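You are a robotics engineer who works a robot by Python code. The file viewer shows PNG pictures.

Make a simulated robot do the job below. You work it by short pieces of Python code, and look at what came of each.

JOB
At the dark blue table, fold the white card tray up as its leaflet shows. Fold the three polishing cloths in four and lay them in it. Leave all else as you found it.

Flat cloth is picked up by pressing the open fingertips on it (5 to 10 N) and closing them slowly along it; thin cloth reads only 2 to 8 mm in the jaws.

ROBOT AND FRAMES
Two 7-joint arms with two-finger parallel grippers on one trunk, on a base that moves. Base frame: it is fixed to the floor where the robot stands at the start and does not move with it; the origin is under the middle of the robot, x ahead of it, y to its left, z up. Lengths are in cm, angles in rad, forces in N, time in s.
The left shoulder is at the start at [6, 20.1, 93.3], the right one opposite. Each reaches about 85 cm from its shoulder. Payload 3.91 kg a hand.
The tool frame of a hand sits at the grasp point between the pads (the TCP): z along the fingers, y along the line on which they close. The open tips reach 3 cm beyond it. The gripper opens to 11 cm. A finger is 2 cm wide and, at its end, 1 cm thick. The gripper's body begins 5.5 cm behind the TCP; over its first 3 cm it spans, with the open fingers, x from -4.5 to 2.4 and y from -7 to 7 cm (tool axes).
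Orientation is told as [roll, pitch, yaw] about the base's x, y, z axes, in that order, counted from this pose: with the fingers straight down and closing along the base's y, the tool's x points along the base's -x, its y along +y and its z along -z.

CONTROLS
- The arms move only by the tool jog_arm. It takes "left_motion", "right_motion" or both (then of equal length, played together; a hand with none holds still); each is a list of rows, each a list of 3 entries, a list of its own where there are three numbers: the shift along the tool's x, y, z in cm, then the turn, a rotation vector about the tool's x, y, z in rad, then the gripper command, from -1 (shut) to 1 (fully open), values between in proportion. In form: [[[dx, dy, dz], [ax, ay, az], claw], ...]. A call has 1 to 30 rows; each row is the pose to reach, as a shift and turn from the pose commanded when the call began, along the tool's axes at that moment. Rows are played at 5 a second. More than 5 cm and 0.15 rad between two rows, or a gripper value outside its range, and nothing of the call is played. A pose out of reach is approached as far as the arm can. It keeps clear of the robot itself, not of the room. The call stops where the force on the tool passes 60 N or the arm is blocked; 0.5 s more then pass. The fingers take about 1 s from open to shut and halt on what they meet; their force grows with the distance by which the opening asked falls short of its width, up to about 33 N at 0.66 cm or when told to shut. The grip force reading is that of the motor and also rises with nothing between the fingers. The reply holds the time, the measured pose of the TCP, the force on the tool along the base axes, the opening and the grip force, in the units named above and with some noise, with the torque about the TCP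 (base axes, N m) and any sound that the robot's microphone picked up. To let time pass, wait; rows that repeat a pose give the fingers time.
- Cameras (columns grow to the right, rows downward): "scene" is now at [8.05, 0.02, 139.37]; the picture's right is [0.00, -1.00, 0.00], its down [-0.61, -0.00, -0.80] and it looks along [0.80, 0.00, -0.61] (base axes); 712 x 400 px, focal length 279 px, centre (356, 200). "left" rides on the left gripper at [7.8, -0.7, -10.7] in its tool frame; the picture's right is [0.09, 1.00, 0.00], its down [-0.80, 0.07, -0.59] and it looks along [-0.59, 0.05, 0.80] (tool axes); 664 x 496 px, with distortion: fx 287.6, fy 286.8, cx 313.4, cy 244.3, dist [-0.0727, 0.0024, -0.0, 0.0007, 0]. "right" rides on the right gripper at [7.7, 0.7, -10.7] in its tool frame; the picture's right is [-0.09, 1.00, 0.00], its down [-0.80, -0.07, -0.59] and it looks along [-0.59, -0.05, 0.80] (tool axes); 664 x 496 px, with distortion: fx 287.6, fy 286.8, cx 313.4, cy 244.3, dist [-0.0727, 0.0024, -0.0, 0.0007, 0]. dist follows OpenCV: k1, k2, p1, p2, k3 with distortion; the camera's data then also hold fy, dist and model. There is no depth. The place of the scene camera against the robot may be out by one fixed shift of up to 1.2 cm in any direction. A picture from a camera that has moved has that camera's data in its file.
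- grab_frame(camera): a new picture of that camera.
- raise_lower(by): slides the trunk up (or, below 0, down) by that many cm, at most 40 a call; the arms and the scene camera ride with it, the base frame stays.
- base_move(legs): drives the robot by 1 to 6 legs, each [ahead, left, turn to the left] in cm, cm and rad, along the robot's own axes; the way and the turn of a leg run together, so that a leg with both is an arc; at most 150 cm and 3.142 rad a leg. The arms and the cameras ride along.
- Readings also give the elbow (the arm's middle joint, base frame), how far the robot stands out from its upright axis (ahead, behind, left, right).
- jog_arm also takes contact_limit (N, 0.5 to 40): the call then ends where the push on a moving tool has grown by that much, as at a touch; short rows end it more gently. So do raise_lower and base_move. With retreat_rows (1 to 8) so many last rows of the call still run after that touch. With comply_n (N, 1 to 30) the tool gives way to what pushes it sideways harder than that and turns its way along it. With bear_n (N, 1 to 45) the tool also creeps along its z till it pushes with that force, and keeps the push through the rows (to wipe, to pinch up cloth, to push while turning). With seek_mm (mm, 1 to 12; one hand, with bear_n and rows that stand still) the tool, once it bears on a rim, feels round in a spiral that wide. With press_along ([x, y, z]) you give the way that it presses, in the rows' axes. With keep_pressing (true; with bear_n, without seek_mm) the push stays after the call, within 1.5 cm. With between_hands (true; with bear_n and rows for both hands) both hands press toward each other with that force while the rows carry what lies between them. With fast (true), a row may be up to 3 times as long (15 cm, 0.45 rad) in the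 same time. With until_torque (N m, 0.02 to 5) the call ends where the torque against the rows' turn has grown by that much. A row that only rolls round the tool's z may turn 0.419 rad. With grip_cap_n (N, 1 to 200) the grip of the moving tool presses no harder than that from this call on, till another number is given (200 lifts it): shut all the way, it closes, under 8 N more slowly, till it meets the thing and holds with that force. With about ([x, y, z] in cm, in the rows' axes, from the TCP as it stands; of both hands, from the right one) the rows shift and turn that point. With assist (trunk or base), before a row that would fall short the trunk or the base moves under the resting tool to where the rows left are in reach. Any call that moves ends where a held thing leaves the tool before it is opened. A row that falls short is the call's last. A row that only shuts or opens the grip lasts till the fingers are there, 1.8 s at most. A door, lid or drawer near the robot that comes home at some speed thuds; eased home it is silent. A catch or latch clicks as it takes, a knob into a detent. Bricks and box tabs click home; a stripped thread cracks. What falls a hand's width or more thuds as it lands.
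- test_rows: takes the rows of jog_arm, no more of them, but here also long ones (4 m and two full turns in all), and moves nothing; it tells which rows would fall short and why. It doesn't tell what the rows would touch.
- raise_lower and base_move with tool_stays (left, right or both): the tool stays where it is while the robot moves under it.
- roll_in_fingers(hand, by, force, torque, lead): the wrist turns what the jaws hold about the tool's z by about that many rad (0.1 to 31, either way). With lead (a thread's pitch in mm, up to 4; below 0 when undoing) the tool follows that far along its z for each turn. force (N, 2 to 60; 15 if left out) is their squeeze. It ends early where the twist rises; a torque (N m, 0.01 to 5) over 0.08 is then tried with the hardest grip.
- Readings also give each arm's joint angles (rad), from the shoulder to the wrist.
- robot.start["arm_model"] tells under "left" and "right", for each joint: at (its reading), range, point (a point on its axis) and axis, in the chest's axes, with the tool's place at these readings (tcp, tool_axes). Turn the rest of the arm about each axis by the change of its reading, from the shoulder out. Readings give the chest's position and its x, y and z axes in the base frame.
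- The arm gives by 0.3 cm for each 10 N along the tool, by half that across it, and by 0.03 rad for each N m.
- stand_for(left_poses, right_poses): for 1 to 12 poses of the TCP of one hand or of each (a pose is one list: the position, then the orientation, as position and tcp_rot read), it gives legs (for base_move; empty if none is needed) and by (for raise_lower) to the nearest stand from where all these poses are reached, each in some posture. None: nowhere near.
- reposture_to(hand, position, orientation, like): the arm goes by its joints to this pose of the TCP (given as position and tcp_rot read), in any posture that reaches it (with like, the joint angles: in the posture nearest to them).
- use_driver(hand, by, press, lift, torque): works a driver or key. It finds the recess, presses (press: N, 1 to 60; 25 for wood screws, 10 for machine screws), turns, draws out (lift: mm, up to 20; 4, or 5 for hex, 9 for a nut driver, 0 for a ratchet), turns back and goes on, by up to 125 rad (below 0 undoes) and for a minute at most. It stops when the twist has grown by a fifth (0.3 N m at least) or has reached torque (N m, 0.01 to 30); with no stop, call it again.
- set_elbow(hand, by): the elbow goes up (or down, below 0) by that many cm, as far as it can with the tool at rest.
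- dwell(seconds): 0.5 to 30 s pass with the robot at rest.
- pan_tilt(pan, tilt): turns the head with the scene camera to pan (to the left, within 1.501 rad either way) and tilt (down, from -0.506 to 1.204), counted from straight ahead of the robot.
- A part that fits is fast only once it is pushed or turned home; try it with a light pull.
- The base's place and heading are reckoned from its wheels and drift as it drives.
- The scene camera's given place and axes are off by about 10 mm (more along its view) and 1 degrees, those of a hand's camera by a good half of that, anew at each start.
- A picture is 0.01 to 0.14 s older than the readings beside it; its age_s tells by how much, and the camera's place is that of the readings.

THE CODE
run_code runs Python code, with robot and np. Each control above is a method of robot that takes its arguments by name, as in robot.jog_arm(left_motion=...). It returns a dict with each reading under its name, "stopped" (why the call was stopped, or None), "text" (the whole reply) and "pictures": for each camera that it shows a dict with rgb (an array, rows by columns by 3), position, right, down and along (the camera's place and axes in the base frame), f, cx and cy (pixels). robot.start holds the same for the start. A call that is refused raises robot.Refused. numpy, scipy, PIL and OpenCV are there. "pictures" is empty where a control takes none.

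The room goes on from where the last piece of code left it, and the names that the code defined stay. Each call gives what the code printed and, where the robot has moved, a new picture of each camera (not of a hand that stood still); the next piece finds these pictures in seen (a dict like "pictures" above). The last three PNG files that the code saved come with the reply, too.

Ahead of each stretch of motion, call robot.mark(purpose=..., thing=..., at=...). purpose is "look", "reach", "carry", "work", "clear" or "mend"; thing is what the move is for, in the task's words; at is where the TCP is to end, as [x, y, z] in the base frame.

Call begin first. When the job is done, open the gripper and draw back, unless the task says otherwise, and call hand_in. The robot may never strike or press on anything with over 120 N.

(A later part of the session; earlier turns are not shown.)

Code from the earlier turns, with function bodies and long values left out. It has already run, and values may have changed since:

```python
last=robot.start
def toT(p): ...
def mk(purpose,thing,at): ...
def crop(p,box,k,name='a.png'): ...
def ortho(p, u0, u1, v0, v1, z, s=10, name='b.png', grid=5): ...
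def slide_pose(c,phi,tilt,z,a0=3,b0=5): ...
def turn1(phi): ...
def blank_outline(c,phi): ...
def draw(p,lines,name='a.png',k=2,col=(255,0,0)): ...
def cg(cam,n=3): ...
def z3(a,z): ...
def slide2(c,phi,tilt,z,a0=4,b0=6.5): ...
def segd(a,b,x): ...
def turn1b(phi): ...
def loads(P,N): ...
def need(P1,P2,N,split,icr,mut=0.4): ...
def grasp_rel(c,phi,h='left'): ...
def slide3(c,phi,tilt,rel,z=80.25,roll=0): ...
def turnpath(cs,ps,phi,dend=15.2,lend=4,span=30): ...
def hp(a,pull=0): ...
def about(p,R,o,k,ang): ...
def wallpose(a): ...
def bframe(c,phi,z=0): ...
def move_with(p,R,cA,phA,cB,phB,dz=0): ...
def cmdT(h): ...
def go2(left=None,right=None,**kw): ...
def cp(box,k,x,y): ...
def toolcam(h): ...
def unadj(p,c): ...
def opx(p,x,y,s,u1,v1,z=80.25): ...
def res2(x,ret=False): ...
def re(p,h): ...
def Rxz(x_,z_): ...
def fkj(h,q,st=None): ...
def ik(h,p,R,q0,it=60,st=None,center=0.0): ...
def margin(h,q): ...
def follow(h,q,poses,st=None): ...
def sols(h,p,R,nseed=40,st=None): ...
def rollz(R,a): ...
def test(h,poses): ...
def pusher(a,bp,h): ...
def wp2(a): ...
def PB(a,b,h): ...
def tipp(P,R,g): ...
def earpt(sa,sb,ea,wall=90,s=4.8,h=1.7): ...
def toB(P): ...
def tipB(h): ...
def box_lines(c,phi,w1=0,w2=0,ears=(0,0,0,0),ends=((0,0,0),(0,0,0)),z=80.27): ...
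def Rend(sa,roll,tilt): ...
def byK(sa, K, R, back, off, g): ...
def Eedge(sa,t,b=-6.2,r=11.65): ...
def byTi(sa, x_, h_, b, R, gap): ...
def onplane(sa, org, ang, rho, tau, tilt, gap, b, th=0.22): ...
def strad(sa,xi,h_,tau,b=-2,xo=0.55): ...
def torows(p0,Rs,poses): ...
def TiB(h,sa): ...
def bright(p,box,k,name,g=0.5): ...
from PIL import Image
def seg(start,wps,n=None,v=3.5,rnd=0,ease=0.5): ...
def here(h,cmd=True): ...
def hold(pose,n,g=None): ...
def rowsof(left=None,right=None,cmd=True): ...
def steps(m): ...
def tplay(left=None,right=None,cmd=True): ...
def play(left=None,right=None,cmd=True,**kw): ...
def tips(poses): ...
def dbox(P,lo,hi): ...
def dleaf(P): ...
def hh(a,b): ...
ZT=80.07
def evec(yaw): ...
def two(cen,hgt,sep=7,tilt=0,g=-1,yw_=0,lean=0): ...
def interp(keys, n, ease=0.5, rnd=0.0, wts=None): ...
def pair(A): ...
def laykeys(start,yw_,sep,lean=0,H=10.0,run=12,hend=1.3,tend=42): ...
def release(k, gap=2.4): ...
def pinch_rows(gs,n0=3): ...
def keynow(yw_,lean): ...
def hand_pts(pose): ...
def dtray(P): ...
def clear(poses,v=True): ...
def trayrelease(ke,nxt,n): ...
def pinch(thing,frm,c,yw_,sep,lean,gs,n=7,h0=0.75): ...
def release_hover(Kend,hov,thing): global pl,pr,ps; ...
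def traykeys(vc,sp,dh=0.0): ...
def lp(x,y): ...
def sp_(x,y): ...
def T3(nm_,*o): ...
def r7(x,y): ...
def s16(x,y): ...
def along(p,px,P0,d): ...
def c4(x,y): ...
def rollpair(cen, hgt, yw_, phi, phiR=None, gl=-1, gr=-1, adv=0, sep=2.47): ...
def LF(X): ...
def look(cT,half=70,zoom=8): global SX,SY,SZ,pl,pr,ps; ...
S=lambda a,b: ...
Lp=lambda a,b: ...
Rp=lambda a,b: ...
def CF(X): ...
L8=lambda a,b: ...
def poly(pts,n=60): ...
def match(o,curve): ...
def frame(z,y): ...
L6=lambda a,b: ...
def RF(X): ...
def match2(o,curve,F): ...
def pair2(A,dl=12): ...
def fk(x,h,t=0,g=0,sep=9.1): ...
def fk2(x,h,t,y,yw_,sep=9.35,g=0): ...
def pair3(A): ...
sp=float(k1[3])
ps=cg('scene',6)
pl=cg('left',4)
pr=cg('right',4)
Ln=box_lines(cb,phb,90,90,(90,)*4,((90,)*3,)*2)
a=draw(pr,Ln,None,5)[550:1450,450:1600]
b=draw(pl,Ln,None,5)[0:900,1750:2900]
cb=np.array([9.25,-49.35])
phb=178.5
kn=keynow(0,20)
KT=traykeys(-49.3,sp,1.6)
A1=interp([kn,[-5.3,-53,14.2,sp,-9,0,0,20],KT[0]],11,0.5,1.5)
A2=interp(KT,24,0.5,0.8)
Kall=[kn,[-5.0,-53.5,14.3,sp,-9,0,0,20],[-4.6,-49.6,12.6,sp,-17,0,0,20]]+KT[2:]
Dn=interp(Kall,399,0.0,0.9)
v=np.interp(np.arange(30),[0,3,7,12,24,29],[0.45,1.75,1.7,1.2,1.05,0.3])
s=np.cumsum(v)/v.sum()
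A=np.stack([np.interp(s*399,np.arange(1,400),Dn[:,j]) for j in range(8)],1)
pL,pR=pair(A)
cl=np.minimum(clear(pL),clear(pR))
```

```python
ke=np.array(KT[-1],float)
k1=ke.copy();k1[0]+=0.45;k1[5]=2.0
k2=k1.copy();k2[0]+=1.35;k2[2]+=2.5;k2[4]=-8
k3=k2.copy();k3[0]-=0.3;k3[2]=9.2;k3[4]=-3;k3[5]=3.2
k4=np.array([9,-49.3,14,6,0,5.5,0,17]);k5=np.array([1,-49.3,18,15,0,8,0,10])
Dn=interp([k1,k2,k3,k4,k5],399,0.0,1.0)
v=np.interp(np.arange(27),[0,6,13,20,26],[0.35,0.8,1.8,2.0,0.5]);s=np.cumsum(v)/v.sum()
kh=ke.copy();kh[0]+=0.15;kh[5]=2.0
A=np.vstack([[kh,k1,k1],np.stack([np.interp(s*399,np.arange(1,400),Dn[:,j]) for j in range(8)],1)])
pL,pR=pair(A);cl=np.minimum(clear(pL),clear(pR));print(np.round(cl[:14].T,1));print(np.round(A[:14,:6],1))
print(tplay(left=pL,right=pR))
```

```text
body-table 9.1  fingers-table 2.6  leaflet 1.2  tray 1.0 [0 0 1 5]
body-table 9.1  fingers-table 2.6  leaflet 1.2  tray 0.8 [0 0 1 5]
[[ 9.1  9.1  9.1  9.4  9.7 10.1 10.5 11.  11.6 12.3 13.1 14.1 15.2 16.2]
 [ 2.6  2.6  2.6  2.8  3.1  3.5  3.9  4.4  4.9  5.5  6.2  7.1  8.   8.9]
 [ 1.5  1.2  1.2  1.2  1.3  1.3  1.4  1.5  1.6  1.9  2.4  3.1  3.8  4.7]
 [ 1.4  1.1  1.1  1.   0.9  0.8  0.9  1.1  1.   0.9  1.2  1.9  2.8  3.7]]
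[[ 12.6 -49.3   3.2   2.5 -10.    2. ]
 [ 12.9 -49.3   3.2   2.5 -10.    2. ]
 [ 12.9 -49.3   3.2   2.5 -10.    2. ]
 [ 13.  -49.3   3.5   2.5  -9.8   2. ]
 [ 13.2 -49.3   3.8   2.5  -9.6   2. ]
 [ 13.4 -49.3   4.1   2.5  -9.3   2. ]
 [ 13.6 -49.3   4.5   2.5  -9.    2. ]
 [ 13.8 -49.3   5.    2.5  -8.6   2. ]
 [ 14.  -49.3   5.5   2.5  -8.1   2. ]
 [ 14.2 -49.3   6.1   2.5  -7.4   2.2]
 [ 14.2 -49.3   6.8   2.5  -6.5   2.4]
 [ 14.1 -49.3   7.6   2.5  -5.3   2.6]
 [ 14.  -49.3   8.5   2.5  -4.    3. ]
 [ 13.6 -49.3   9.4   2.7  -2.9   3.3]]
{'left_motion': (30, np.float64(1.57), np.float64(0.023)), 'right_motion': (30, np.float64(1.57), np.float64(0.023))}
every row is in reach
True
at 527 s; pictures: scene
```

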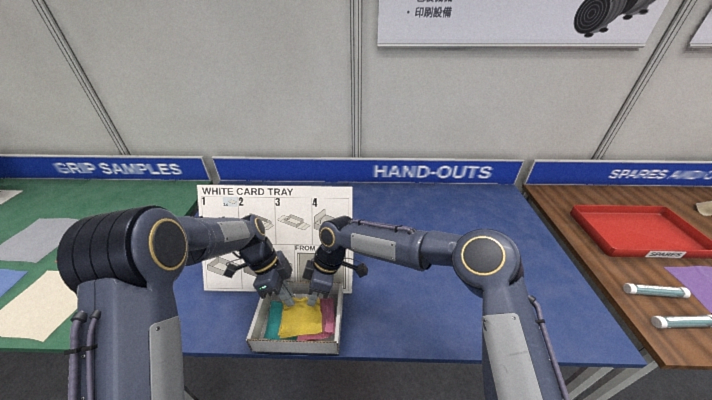

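```python
mk('clear','yellow polishing cloth',pL[-1][0]);r=play(left=pL,right=pR)
print('elbows',toT(last['left_elbow']),toT(last['right_elbow']))
ps=cg('scene',8);pl=cg('left',6);pr=cg('right',6)
crop(ps,(240,270,355,365),10,'a.png')
Image.fromarray(np.hstack([ortho(p,-1,20,-62,-37,ZT+2.0,s=30,name=None,grid=2) for p in(pl,pr)])).save('b.png')
```

```text
t 533.3 stopped: None
  left T [  1.002 -33.844 101.03 ] rpyT [ 0.003 -0.176 -1.575] F [ 0.686  0.223 -0.6  ] gap 7.92 0.1 q [-0.182, 0.173, -0.426, 1.808, -0.106, 1.133, -1.766]
  right T [  1.046 -64.843 101.09 ] rpyT [ 0.002 -0.178  1.57 ] F [ 0.397  0.304 -0.4  ] gap 7.94 0.0 q [0.045, 0.585, 0.812, 1.77, -0.602, 1.147, -0.564]
  > left joints allow a turn about the tool's z of: [1.222, -5.76]
  > right joints allow a turn about the tool's z of: [5.061, -2.793]
  > stops so far: 1
elbows [-27.063 -33.234 135.2  ] [-14.293 -94.444 129.7  ]
at 533 s; pictures: scene, right, left, a.png, b.png
```

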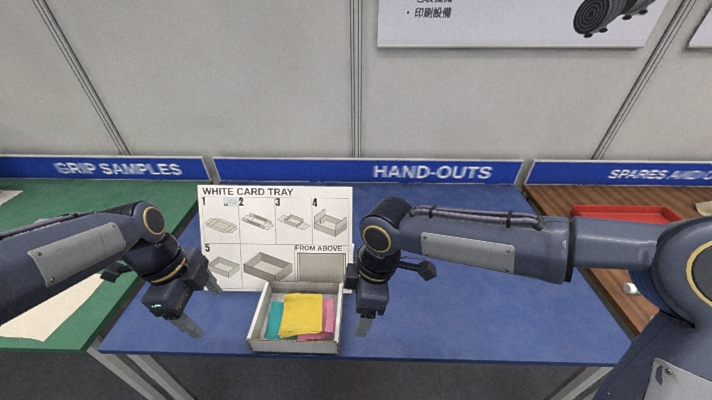

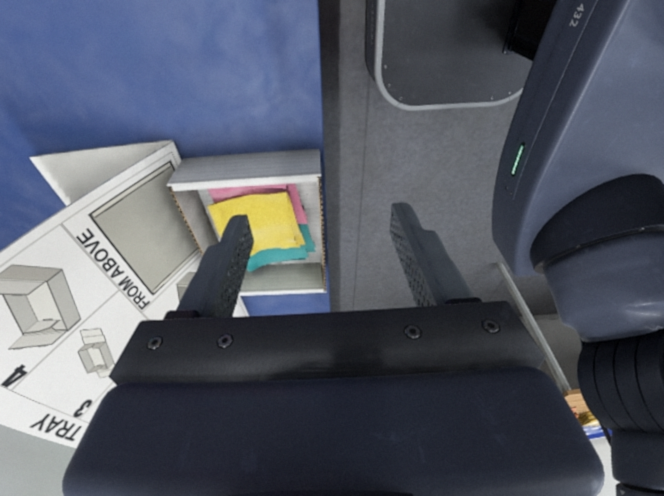

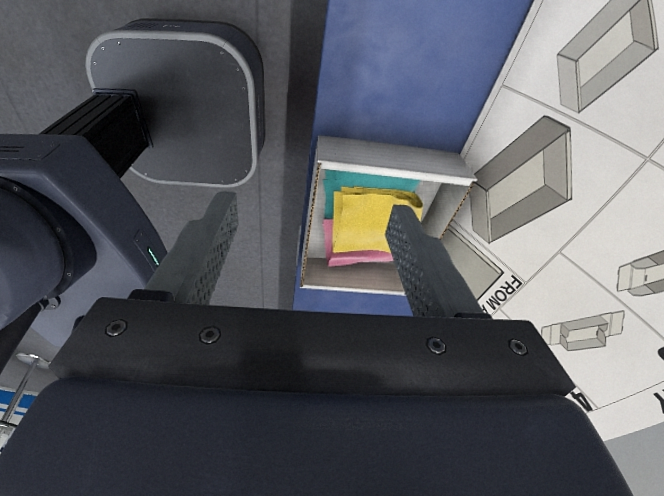

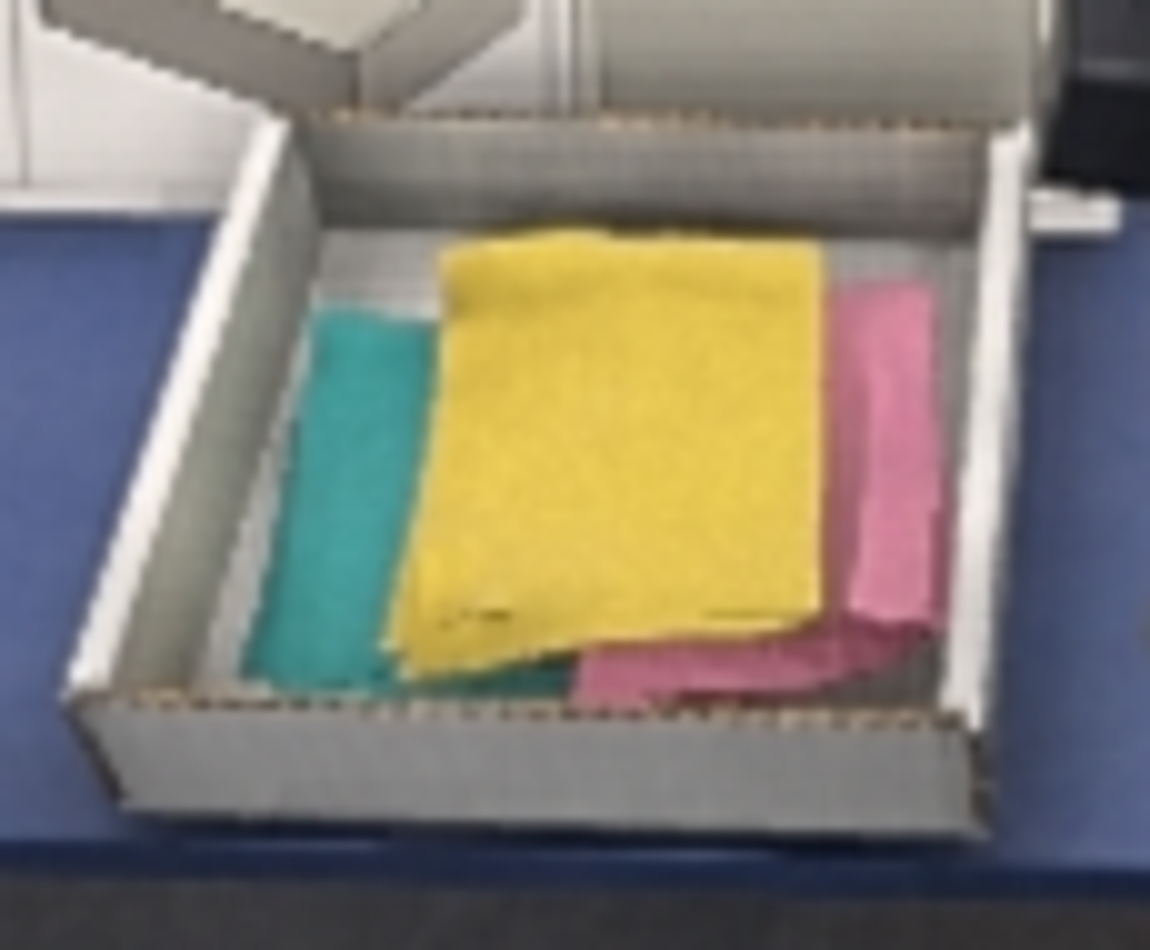

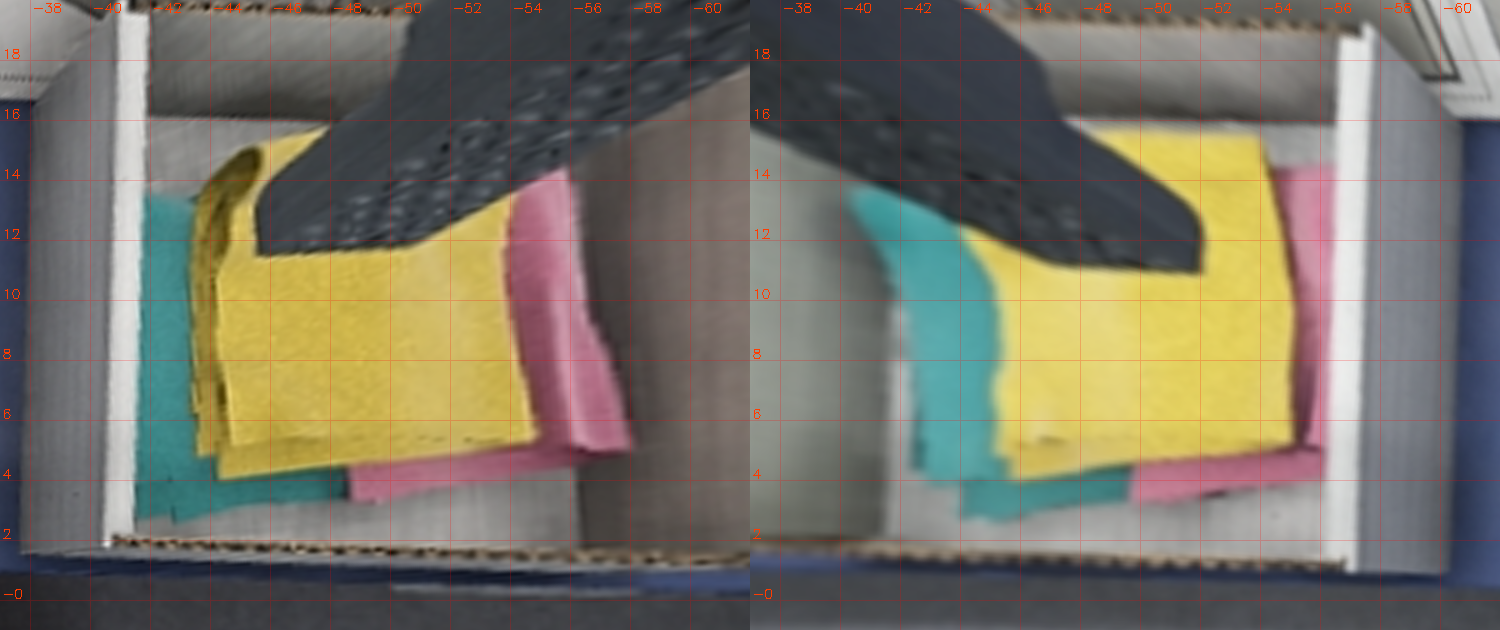

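```python
pl=cg('left',10);pr=cg('right',10)
Ln=box_lines(cb,phb,90,90,(90,)*4,((90,)*3,)*2)
crop(pl,(290,125,490,305),6,'a.png');crop(pr,(155,135,340,305),6,'b.png')
print(T3('yellow fold, top left',(pl,415,206),(ps,240+44.2,270+24.6))[2]-ZT, T3('yellow front right',(pl,335,253),(ps,240+81.5,270+60.5))[2]-ZT)
```

```text
yellow fold, top left [ 13.788 -44.281  84.078] [0.49, 0.49]
yellow front right [  5.634 -54.878  82.164] [0.05, 0.05]
4.008356445416268 2.0940105311644857
at 533 s; pictures: a.png, b.png
```

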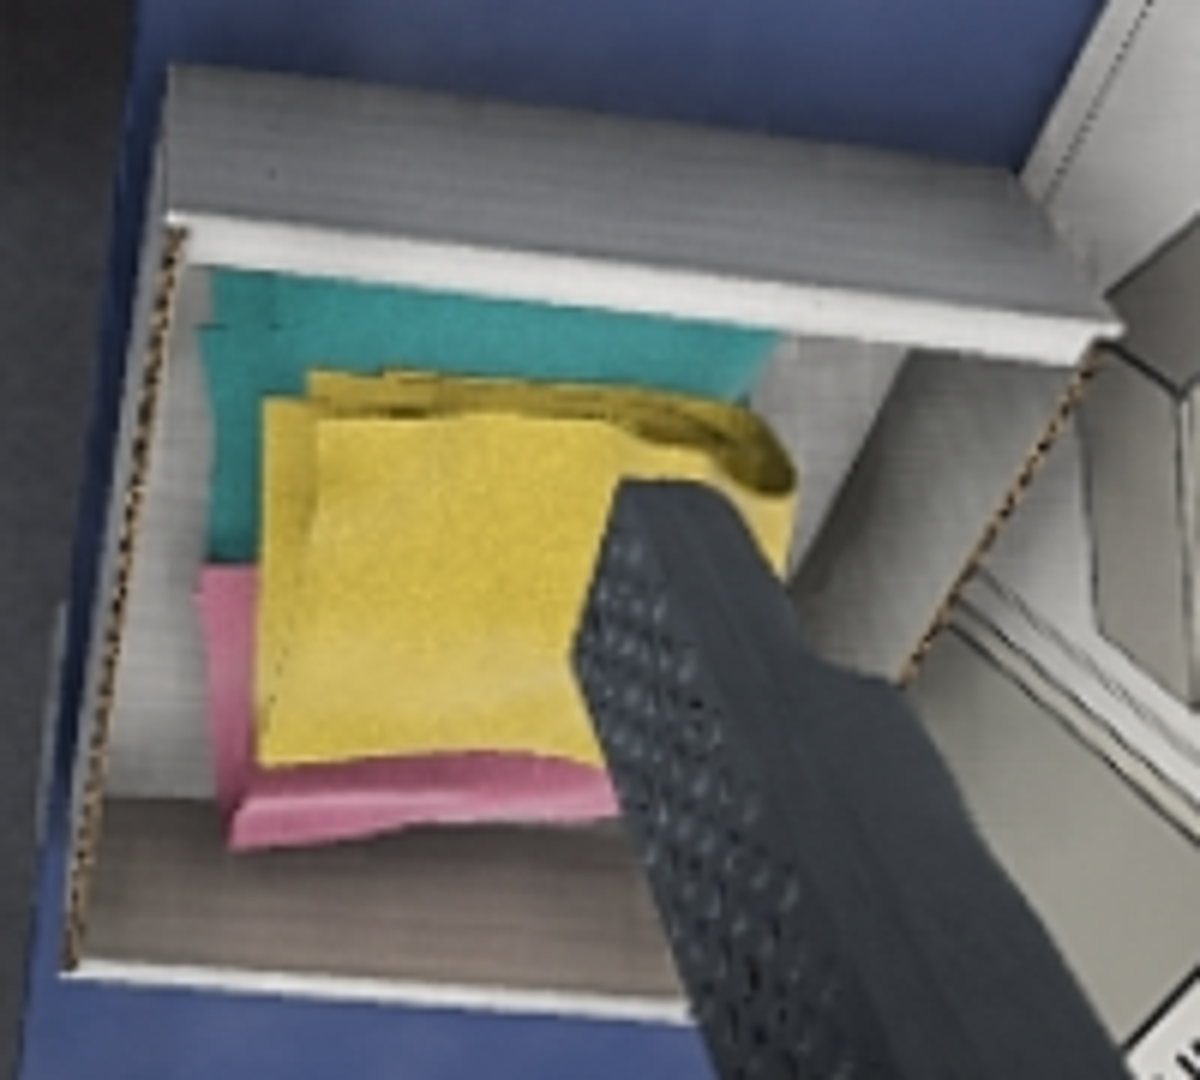

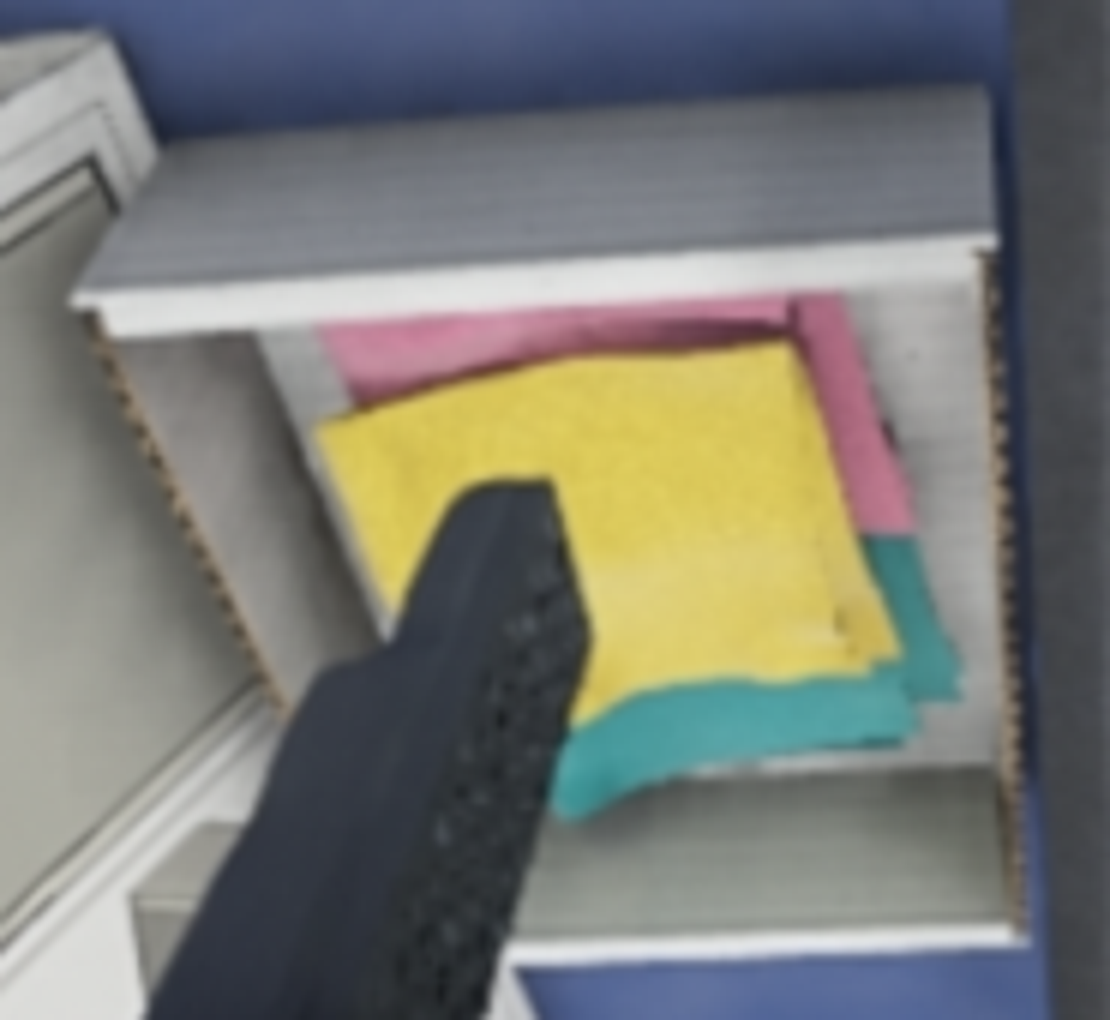

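Request:
hand_in()

```text
Handed in.
```

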